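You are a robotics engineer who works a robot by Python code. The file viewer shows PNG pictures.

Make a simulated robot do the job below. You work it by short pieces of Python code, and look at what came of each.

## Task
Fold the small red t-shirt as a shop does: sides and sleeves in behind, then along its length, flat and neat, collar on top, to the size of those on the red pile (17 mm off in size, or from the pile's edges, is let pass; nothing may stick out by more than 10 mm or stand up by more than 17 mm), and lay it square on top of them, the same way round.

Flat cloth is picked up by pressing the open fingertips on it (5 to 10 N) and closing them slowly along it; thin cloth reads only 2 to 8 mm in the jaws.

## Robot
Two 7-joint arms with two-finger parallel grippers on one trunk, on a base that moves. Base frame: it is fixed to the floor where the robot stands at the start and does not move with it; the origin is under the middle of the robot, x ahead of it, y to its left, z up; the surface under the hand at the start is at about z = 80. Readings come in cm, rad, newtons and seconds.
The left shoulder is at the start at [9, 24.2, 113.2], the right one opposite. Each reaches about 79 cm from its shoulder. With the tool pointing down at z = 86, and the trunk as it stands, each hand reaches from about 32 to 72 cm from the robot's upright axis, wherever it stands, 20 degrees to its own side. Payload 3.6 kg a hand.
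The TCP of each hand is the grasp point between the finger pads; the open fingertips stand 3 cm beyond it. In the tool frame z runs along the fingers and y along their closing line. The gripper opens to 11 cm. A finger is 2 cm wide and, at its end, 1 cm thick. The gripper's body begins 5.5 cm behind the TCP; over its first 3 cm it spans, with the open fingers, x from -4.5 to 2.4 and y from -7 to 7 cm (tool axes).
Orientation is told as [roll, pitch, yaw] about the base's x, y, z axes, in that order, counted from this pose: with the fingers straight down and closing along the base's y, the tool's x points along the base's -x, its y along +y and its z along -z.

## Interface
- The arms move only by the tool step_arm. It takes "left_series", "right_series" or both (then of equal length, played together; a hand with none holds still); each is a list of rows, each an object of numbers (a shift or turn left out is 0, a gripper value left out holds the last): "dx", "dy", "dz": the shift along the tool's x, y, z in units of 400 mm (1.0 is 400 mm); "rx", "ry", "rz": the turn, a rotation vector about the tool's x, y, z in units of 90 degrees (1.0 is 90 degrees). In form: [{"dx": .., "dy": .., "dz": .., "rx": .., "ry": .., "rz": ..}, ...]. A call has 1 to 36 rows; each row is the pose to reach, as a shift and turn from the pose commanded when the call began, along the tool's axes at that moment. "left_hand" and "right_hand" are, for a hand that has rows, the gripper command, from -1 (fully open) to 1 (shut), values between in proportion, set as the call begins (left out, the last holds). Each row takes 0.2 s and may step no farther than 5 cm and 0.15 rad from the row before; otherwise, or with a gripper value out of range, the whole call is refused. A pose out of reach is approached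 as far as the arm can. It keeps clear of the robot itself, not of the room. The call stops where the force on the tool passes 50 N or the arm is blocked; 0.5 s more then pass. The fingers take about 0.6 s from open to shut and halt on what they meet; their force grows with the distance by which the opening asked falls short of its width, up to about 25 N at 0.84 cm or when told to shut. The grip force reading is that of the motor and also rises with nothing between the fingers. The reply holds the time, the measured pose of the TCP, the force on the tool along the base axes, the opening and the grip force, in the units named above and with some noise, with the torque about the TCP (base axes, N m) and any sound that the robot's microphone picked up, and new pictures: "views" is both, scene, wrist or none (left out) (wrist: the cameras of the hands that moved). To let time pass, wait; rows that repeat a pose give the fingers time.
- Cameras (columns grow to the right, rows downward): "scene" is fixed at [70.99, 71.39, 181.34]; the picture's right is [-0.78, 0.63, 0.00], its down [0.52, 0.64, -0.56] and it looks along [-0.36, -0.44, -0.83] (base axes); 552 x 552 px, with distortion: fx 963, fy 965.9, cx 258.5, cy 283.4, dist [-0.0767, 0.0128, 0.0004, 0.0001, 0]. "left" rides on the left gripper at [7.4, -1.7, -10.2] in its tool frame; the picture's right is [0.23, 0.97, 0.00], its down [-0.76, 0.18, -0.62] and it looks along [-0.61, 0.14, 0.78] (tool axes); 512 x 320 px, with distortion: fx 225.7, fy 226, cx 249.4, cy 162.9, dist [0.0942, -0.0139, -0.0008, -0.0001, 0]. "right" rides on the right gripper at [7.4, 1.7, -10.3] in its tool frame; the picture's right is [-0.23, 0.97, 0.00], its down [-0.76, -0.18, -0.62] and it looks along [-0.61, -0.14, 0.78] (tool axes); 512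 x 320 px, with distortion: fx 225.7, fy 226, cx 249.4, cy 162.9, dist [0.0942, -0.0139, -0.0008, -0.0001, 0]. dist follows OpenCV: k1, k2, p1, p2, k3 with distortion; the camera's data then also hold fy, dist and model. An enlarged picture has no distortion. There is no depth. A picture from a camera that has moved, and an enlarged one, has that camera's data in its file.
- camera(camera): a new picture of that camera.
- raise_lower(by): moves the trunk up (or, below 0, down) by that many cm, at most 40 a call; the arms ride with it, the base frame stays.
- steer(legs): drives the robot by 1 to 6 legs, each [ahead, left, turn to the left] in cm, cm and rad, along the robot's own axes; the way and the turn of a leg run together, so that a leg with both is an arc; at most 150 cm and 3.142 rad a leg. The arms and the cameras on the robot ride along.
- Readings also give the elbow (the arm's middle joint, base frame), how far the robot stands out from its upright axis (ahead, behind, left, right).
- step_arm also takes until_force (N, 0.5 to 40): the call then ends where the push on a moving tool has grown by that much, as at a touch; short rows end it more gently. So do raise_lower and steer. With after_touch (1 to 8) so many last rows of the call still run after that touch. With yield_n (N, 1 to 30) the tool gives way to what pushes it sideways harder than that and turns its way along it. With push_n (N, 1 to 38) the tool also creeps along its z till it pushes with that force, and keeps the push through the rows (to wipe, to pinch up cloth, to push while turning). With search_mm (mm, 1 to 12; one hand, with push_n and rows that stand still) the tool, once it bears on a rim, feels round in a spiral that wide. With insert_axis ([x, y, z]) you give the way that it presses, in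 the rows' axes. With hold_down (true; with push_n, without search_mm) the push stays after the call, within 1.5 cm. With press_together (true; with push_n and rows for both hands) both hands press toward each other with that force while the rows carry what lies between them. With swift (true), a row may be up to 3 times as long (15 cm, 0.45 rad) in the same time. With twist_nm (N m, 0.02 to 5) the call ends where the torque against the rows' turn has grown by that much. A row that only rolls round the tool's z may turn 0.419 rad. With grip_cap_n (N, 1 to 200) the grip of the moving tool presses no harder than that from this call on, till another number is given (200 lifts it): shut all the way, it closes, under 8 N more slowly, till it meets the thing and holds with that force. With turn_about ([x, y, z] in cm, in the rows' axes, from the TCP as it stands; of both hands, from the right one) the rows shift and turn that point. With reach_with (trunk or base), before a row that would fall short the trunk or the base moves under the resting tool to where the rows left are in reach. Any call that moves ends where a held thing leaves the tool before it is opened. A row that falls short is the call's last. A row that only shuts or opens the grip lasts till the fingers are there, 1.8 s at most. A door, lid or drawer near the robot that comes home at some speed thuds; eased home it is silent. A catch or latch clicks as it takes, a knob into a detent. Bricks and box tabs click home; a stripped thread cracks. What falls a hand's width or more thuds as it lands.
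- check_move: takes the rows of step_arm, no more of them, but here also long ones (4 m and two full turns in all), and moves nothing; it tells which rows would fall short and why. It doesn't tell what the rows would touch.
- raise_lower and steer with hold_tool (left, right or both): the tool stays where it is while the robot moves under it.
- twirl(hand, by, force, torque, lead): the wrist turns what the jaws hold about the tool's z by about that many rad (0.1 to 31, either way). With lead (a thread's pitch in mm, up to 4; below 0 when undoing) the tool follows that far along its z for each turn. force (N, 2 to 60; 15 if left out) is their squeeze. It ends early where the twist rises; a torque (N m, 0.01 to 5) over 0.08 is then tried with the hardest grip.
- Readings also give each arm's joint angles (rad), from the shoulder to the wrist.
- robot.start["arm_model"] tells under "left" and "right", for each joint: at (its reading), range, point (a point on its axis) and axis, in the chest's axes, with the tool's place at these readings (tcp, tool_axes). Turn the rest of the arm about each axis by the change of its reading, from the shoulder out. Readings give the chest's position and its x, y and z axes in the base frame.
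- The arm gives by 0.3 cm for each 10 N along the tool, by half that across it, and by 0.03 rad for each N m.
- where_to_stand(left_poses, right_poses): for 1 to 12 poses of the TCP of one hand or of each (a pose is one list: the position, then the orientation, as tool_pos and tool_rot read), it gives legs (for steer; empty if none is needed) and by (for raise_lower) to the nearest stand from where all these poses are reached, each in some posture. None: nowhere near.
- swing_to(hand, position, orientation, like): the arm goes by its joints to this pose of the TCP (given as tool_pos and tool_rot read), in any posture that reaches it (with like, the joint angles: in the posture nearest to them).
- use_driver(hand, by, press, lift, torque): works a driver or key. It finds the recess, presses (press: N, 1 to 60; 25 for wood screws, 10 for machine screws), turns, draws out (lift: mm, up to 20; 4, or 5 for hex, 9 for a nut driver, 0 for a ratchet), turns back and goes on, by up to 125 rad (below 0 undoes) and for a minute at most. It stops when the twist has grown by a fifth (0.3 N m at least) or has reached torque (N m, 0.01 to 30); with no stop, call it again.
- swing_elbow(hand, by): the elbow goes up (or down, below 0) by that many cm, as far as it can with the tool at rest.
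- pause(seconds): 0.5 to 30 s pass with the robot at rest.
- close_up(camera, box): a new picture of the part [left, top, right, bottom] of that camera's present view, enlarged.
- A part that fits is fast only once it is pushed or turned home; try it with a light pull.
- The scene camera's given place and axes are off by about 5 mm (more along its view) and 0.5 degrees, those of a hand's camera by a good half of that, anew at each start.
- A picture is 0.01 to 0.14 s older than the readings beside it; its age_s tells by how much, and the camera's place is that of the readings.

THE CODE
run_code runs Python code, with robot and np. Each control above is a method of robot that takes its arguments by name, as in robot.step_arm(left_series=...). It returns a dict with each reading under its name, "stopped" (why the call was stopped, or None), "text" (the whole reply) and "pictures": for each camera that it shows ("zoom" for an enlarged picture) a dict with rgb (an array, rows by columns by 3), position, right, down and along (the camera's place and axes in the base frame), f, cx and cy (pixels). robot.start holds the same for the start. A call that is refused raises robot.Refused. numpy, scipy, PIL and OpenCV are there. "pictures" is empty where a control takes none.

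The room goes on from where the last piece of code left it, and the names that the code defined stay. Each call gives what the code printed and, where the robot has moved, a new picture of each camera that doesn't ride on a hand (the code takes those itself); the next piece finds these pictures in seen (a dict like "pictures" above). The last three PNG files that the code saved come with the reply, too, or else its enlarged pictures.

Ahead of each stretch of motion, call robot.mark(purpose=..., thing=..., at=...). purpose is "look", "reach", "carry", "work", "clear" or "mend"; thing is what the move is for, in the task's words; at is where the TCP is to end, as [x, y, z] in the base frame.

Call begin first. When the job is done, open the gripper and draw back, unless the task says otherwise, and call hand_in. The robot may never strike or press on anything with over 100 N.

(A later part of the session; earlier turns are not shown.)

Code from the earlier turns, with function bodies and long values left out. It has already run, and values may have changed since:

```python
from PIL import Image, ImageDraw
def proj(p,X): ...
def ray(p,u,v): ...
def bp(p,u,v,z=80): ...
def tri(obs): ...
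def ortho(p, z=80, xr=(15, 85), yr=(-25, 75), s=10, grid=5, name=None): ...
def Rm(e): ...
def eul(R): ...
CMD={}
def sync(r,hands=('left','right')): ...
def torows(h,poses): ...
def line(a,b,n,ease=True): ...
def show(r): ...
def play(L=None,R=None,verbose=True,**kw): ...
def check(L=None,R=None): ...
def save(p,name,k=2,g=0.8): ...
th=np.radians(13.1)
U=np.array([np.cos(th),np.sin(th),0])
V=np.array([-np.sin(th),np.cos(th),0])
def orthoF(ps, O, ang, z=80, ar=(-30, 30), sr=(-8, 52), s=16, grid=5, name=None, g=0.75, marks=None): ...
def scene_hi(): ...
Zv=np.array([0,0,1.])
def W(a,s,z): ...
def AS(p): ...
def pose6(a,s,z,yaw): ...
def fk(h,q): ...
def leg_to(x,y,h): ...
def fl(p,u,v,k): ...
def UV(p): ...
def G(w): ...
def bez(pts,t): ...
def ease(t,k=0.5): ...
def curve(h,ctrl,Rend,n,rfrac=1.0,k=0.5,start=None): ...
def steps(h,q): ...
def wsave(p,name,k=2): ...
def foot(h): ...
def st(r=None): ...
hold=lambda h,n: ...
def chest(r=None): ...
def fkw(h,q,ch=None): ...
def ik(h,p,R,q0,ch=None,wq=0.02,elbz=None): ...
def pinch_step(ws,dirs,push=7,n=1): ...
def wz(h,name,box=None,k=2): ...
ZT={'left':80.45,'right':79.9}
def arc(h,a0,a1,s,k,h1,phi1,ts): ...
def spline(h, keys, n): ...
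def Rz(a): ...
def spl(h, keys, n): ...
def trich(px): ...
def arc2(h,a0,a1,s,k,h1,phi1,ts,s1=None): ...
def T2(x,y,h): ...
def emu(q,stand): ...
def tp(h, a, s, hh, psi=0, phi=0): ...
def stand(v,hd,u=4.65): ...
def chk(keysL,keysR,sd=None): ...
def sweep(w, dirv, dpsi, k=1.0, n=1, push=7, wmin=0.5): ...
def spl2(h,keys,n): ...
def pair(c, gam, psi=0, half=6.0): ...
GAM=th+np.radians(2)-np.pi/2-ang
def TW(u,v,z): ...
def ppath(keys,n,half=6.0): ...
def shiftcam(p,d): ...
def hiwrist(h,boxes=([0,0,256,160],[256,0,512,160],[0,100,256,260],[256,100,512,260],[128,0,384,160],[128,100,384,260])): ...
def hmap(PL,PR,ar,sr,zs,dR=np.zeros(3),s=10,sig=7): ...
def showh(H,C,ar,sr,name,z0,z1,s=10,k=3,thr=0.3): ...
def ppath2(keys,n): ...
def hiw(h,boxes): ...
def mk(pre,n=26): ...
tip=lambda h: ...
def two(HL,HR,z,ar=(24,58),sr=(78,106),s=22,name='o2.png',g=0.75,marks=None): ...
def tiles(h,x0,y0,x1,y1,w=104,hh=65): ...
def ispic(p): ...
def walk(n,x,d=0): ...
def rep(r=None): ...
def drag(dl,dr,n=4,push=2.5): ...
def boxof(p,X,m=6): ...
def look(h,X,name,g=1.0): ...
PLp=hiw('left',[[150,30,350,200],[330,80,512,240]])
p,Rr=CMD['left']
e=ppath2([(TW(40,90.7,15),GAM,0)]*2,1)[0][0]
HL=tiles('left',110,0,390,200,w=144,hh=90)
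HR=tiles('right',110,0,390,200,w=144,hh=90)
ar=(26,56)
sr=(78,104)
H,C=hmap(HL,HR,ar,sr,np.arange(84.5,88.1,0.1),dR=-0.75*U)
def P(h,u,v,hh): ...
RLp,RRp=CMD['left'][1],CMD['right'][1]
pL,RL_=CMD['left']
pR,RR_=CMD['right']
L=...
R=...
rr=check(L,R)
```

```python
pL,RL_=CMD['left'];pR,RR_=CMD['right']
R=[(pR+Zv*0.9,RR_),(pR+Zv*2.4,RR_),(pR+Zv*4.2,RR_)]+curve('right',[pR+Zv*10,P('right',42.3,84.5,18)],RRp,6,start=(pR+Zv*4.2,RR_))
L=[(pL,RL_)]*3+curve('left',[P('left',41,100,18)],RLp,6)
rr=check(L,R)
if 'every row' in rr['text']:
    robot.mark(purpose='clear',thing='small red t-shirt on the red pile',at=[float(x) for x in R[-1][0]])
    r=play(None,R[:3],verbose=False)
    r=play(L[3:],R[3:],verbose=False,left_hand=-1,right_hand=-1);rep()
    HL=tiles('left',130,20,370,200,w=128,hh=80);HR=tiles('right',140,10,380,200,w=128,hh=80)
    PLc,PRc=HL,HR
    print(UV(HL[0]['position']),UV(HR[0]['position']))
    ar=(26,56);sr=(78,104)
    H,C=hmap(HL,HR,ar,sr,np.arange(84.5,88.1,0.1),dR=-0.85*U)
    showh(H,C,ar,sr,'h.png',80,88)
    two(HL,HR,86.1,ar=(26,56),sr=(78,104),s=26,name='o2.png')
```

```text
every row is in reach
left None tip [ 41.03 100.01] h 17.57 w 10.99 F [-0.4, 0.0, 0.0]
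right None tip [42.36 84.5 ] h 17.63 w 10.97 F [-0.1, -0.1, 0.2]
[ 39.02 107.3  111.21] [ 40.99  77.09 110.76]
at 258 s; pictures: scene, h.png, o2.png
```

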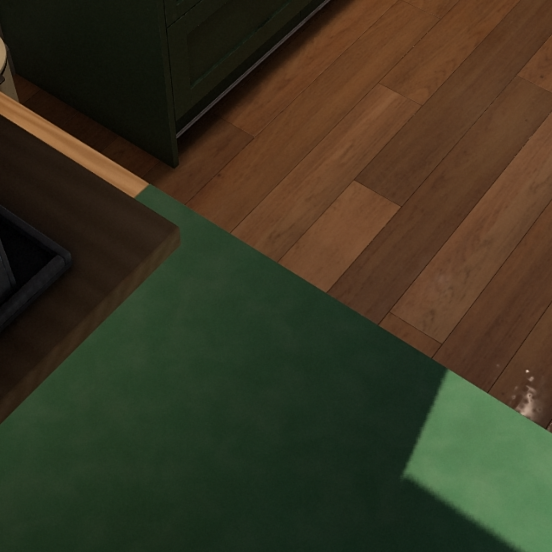

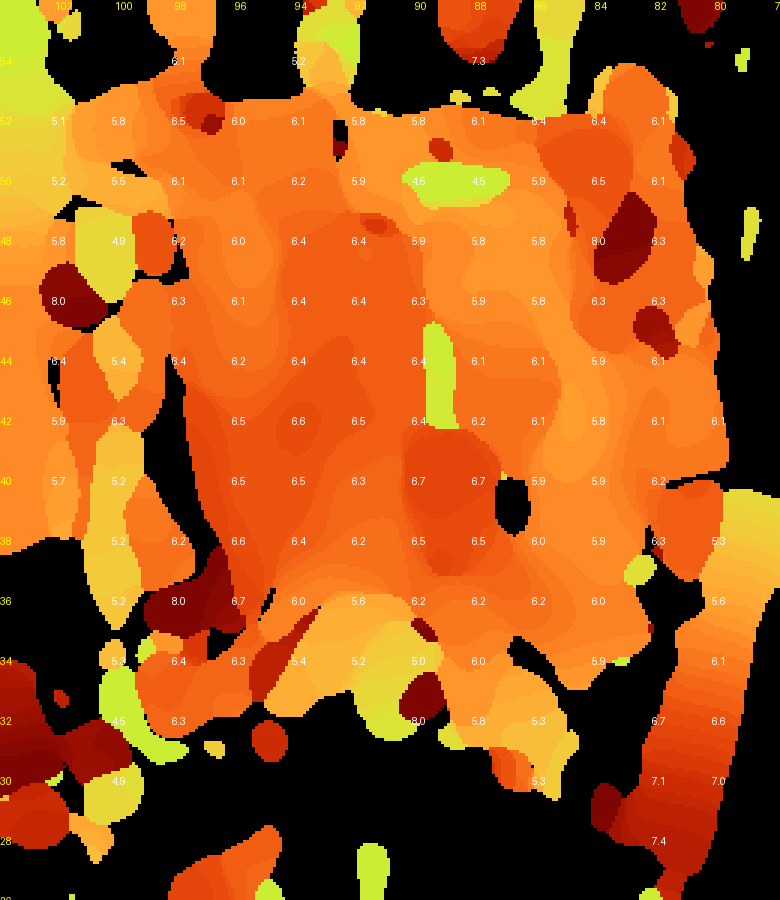

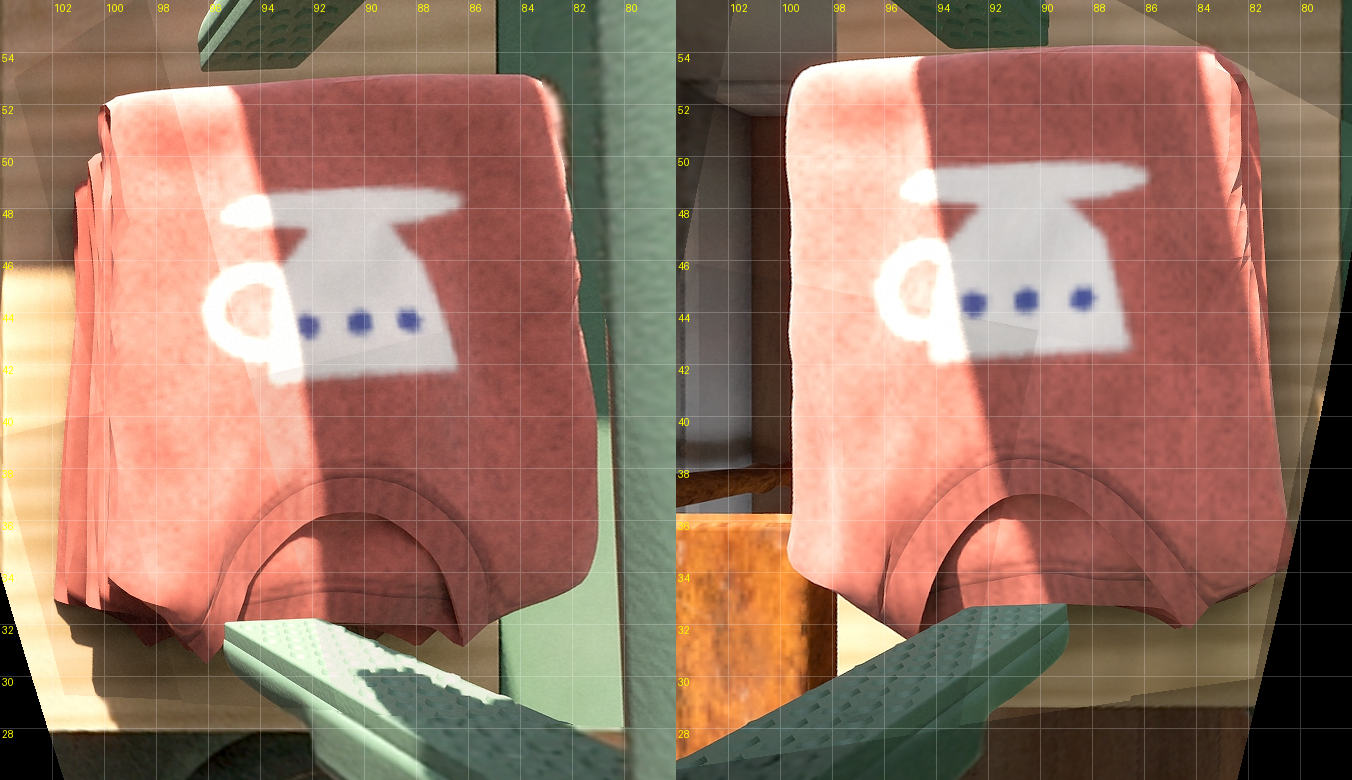

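```python
R=curve('right',[P('right',37.0,84.3,13),P('right',36.6,84.3,7.4)],RRp,7)+[(P('right',36.6,84.3,z),RRp) for z in (6.6,5.9,5.4)]
rr=check(None,R)
if 'every row' in rr['text']:
    robot.mark(purpose='work',thing='small red t-shirt: square it on the pile',at=[float(x) for x in P('right',35.7,84.7,5)])
    r=play(None,R,verbose=False,right_hand=G(1.2));rep()
    r=play(None,hold('right',7),push_n=3.5,verbose=False);rep()
    BLf=[[130,40,370,190],[240,30,370,130]]
    PLd=hiw('left',BLf)
    p,Rr=CMD['right'];d=-0.9*U+0.4*V
    r=play(None,[(p+d*(i+1)/4,Rr) for i in range(4)],push_n=2.8,verbose=False);rep()
    PLe=hiw('left',BLf)
    ims=[]
    for ps in (PLd,PLe):
        orthoF(ps,[0,0],th,z=86.5,ar=(26,56),sr=(78,104),s=26,grid=2,name='o2.png');ims.append(Image.open('o2.png').copy())
    I=Image.new('RGB',(2*ims[0].width,ims[0].height));I.paste(ims[0],(0,0));I.paste(ims[1],(ims[0].width,0));I.save('o2.png')
    pr=robot.camera(camera='right')['pictures']['right'];wsave(pr,'r.png')
```

```text
every row is in reach
left None tip [ 41.07 100.03] h 17.62 w 10.99 F [-0.5, 0.1, -0.2]
right None tip [36.6  84.26] h 5.12 w 1.22 F [0.0, -0.1, 2.2]
left None tip [ 41.06 100.01] h 17.62 w 10.99 F [-0.4, 0.0, 0.1]
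right None tip [36.64 84.29] h 5.03 w 1.22 F [-0.7, -0.5, 3.5]
left None tip [41.08 99.97] h 17.6 w 10.99 F [-0.5, 0.0, 0.0]
right None tip [35.78 84.66] h 5.09 w 1.25 F [1.3, -0.8, 2.3]
at 266 s; pictures: scene, o2.png, r.png
```

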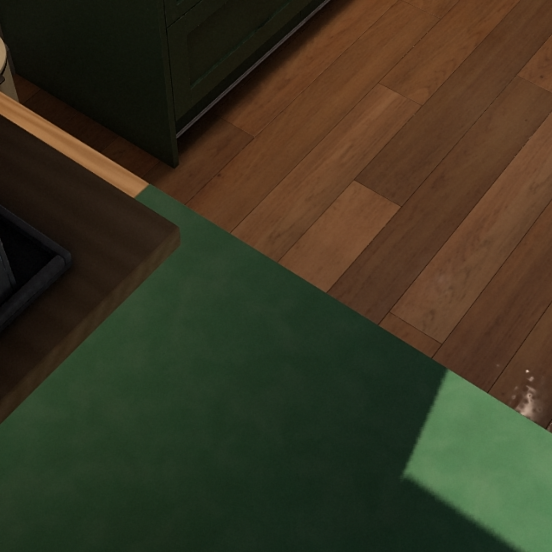

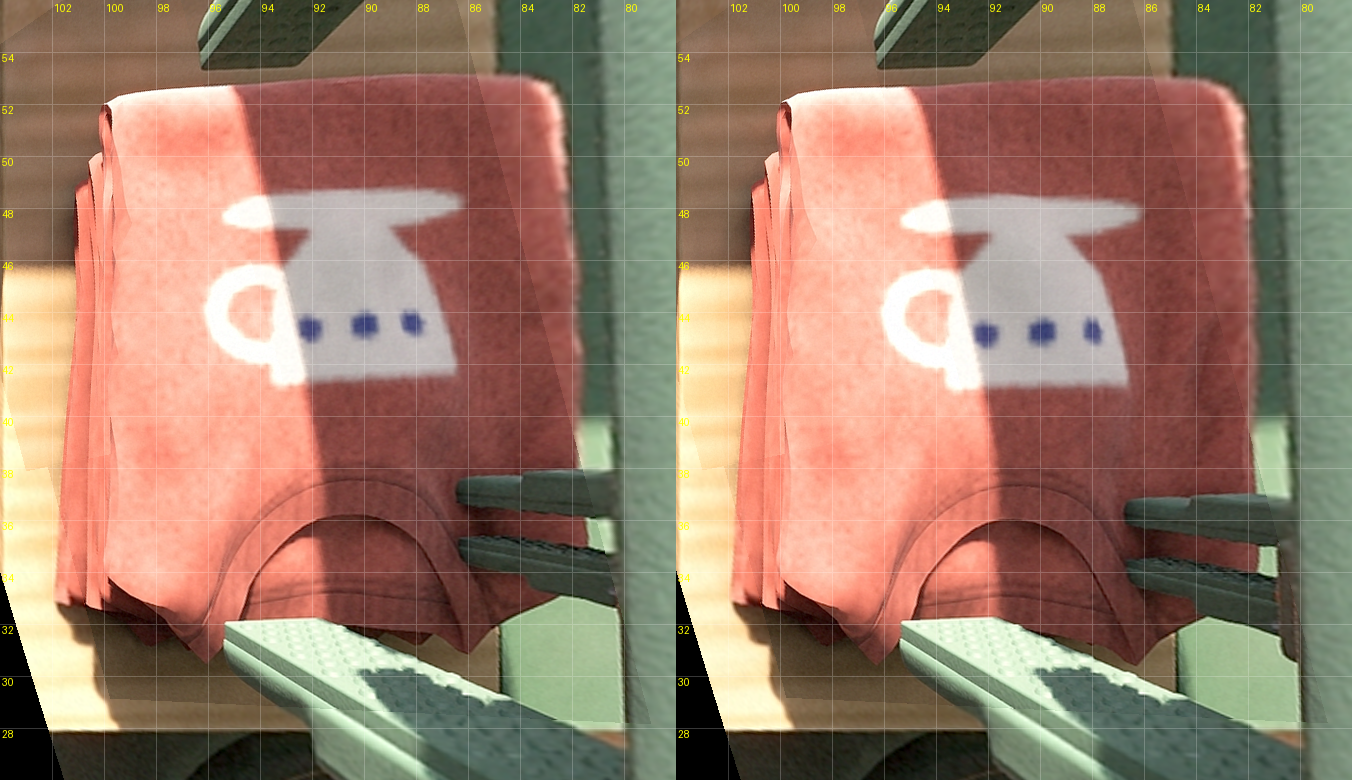

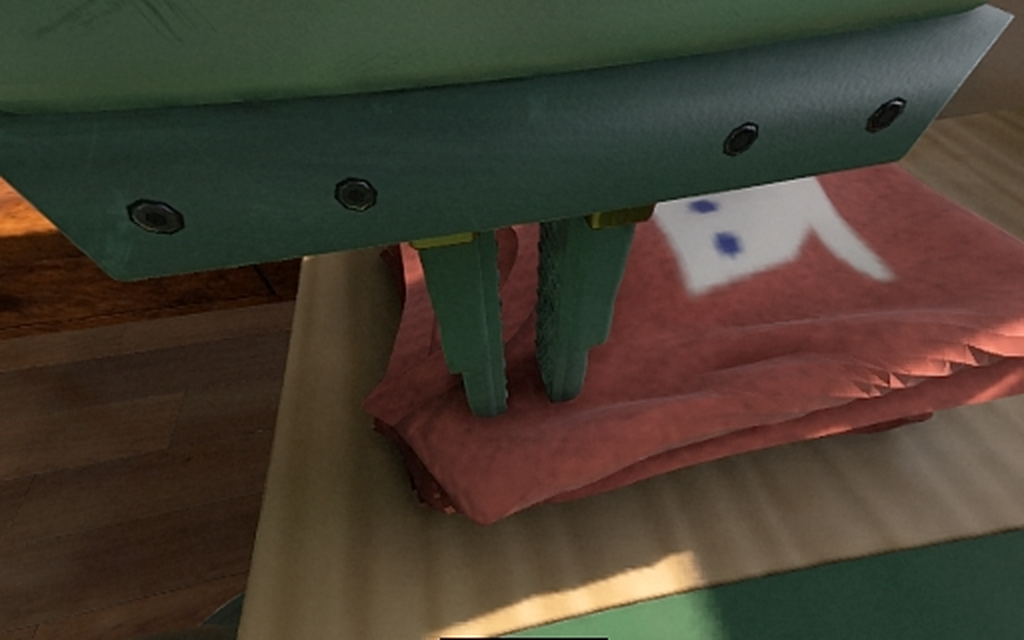

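```python
pR,RR_=CMD['right']
R=[(pR+Zv*0.9,RR_),(pR+Zv*2.4,RR_),(pR+Zv*4.2,RR_)]+curve('right',[pR+Zv*11,P('right',42.3,84.5,18)],RRp,6,start=(pR+Zv*4.2,RR_))
rr=check(None,R)
if 'every row' in rr['text']:
    robot.mark(purpose='clear',thing='small red t-shirt on the red pile',at=[float(x) for x in R[-1][0]])
    r=play(None,R[:3],verbose=False)
    r=play(None,R[3:],verbose=False,right_hand=-1);rep()
    HL=tiles('left',130,20,370,200,w=128,hh=80);HR=tiles('right',140,10,380,200,w=128,hh=80)
    PLf,PRf=HL,HR
    print(UV(HL[0]['position']),UV(HR[0]['position']))
    ar=(26,56);sr=(78,104)
    H,C=hmap(HL,HR,ar,sr,np.arange(84.5,88.1,0.1),dR=-0.85*U)
    showh(H,C,ar,sr,'h.png',80,88)
    two(HL,HR,86.1,ar=(26,56),sr=(78,104),s=26,name='o2.png')
    Zc=look('right',[TW(29,80,82),TW(29,100,86),TW(55,100,88),TW(55,80,82)],'c.png')
```

```text
every row is in reach
left None tip [41.07 99.99] h 17.6 w 10.99 F [-0.3, 0.0, 0.2]
right None tip [42.32 84.41] h 17.89 w 10.99 F [0.0, -0.3, 0.2]
[ 39.1  107.3  111.26] [ 40.94  77.05 111.03]
at 268 s; pictures: scene, h.png, o2.png, c.png
```

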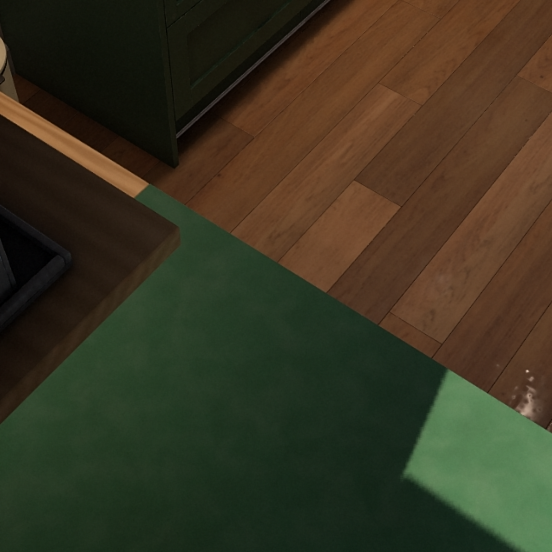

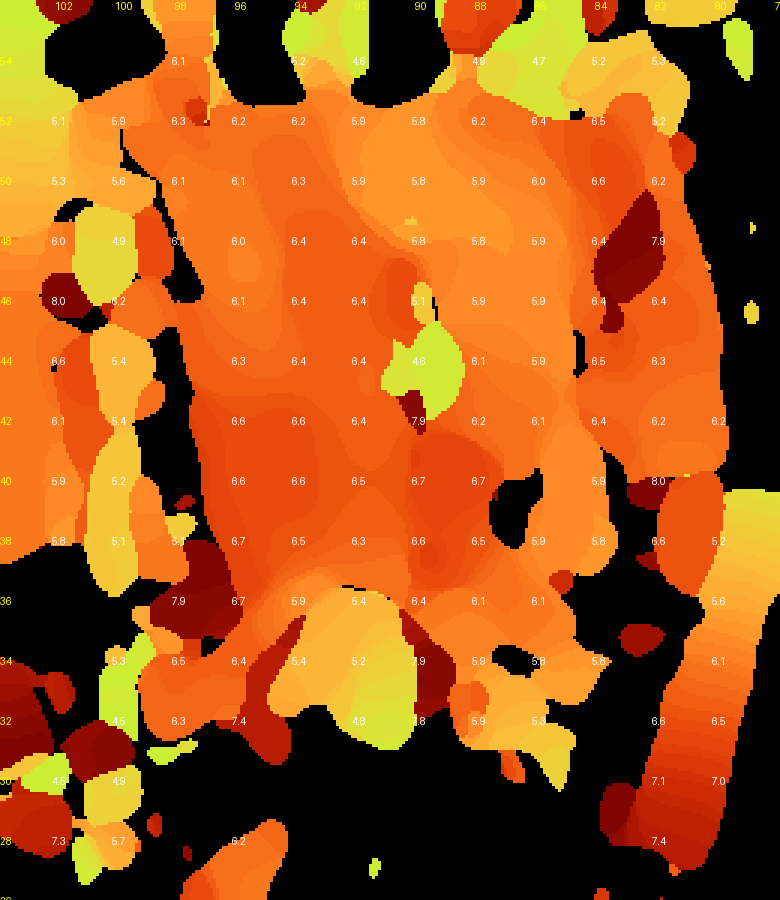

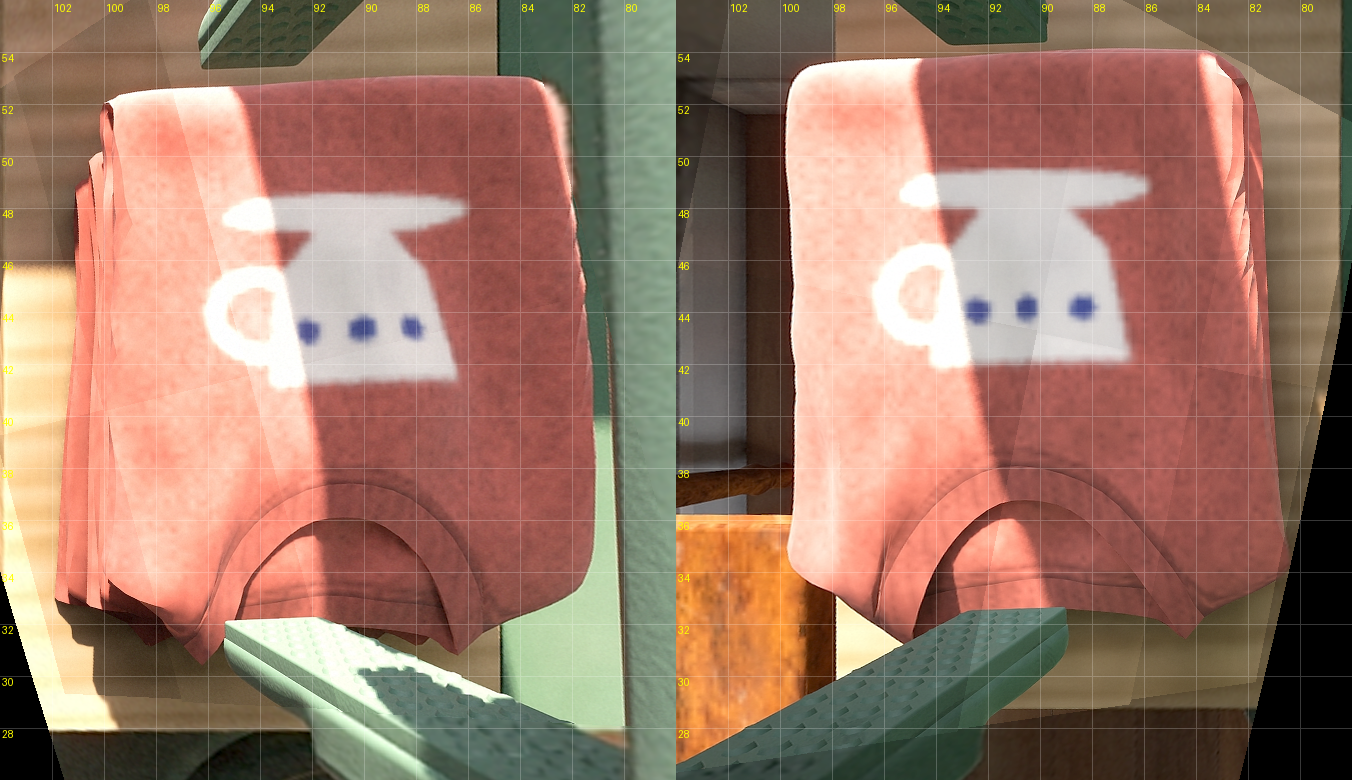

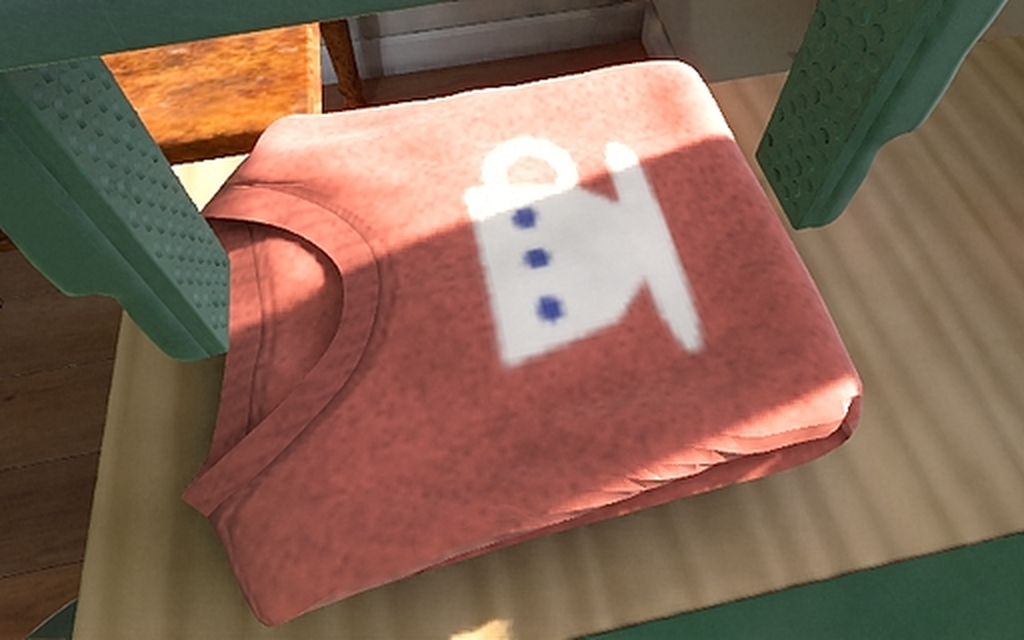

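```python
L=line(CMD['left'],(P('left',36,102,25),RLp),5);R=line(CMD['right'],(P('right',37,82,25),RRp),5)
rr=check(L,R)
if 'every row' in rr['text']:
    robot.mark(purpose='clear',thing='small red t-shirt on the red pile',at=[float(x) for x in (L[-1][0]+R[-1][0])/2])
    r=play(L,R,verbose=False);rep()
    X=[TW(27,78,80),TW(27,103,80),TW(56,103,87),TW(56,78,87)]
    Za=look('left',X,'a.png');Zb=look('right',X,'b.png')
    two([Za],[Zb],86.1,ar=(26,56),sr=(78,104),s=26,name='o2.png')
```

```text
every row is in reach
left None tip [ 36.08 102.  ] h 24.62 w 10.99 F [0.1, -0.2, -0.4]
right None tip [37.04 81.95] h 24.84 w 10.99 F [0.1, -0.3, 0.1]
at 270 s; pictures: scene, a.png, b.png, o2.png
```

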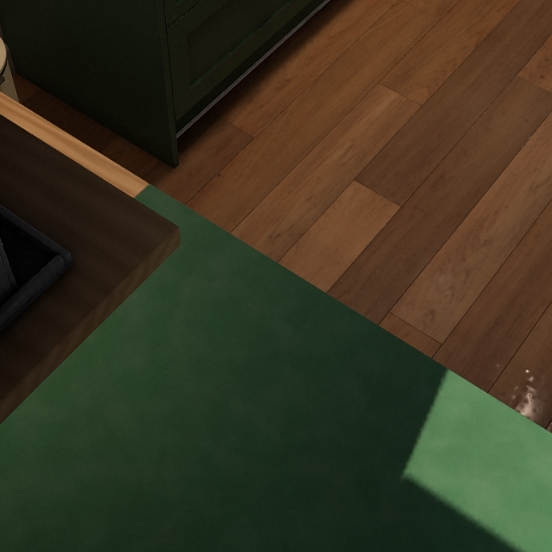

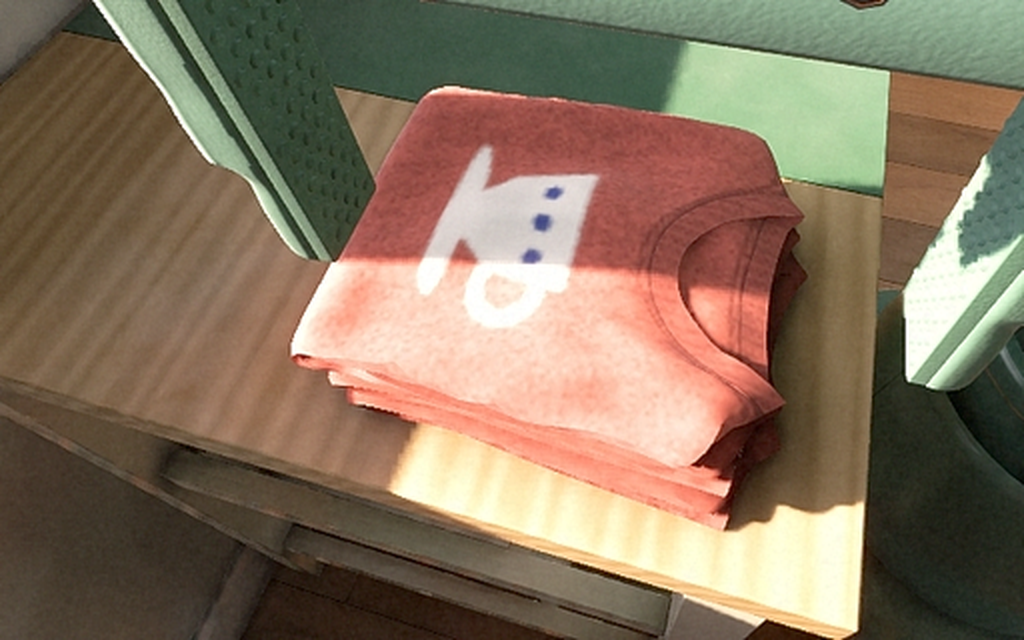

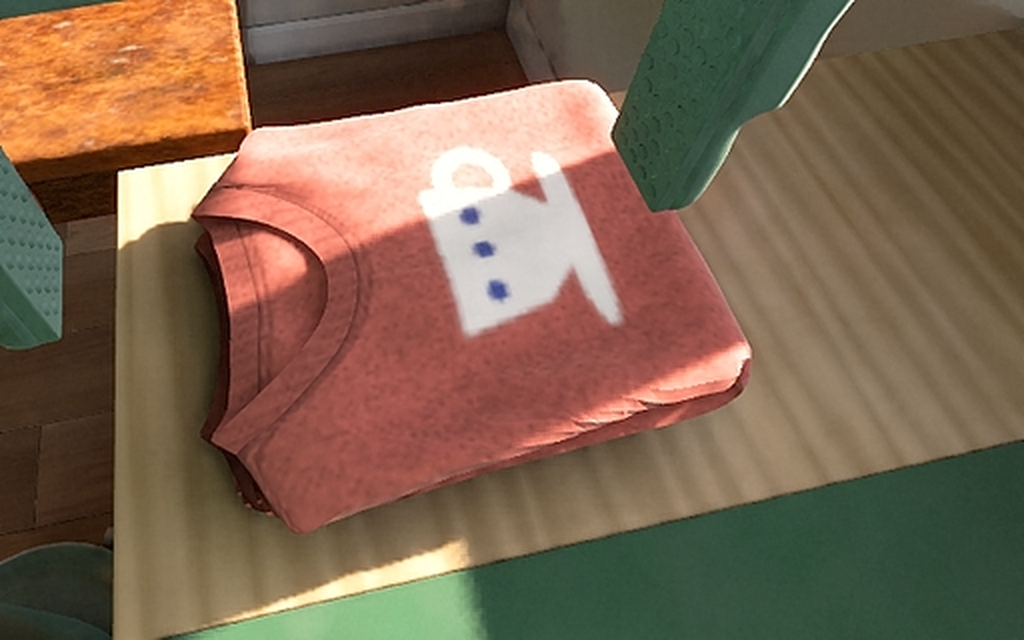

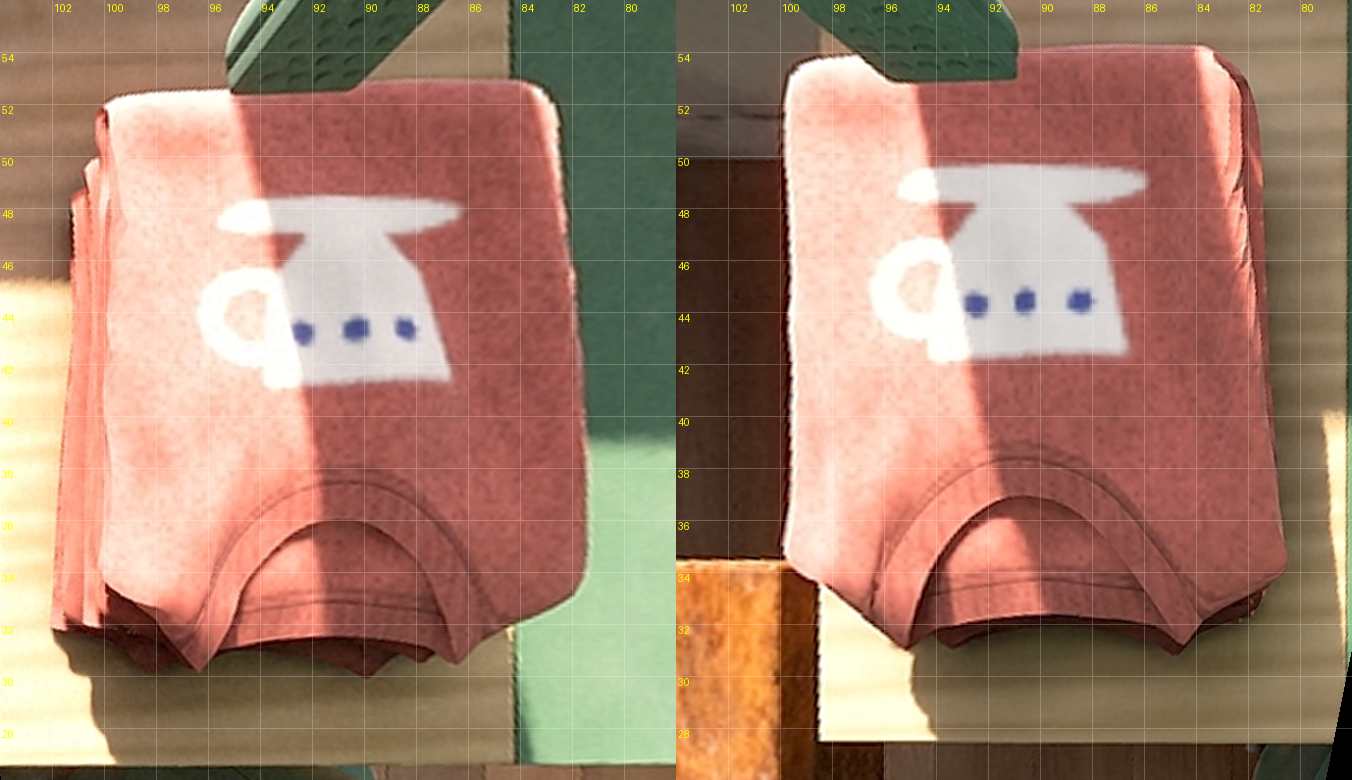

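Request:
hand_in()

```text
Handed in.
```

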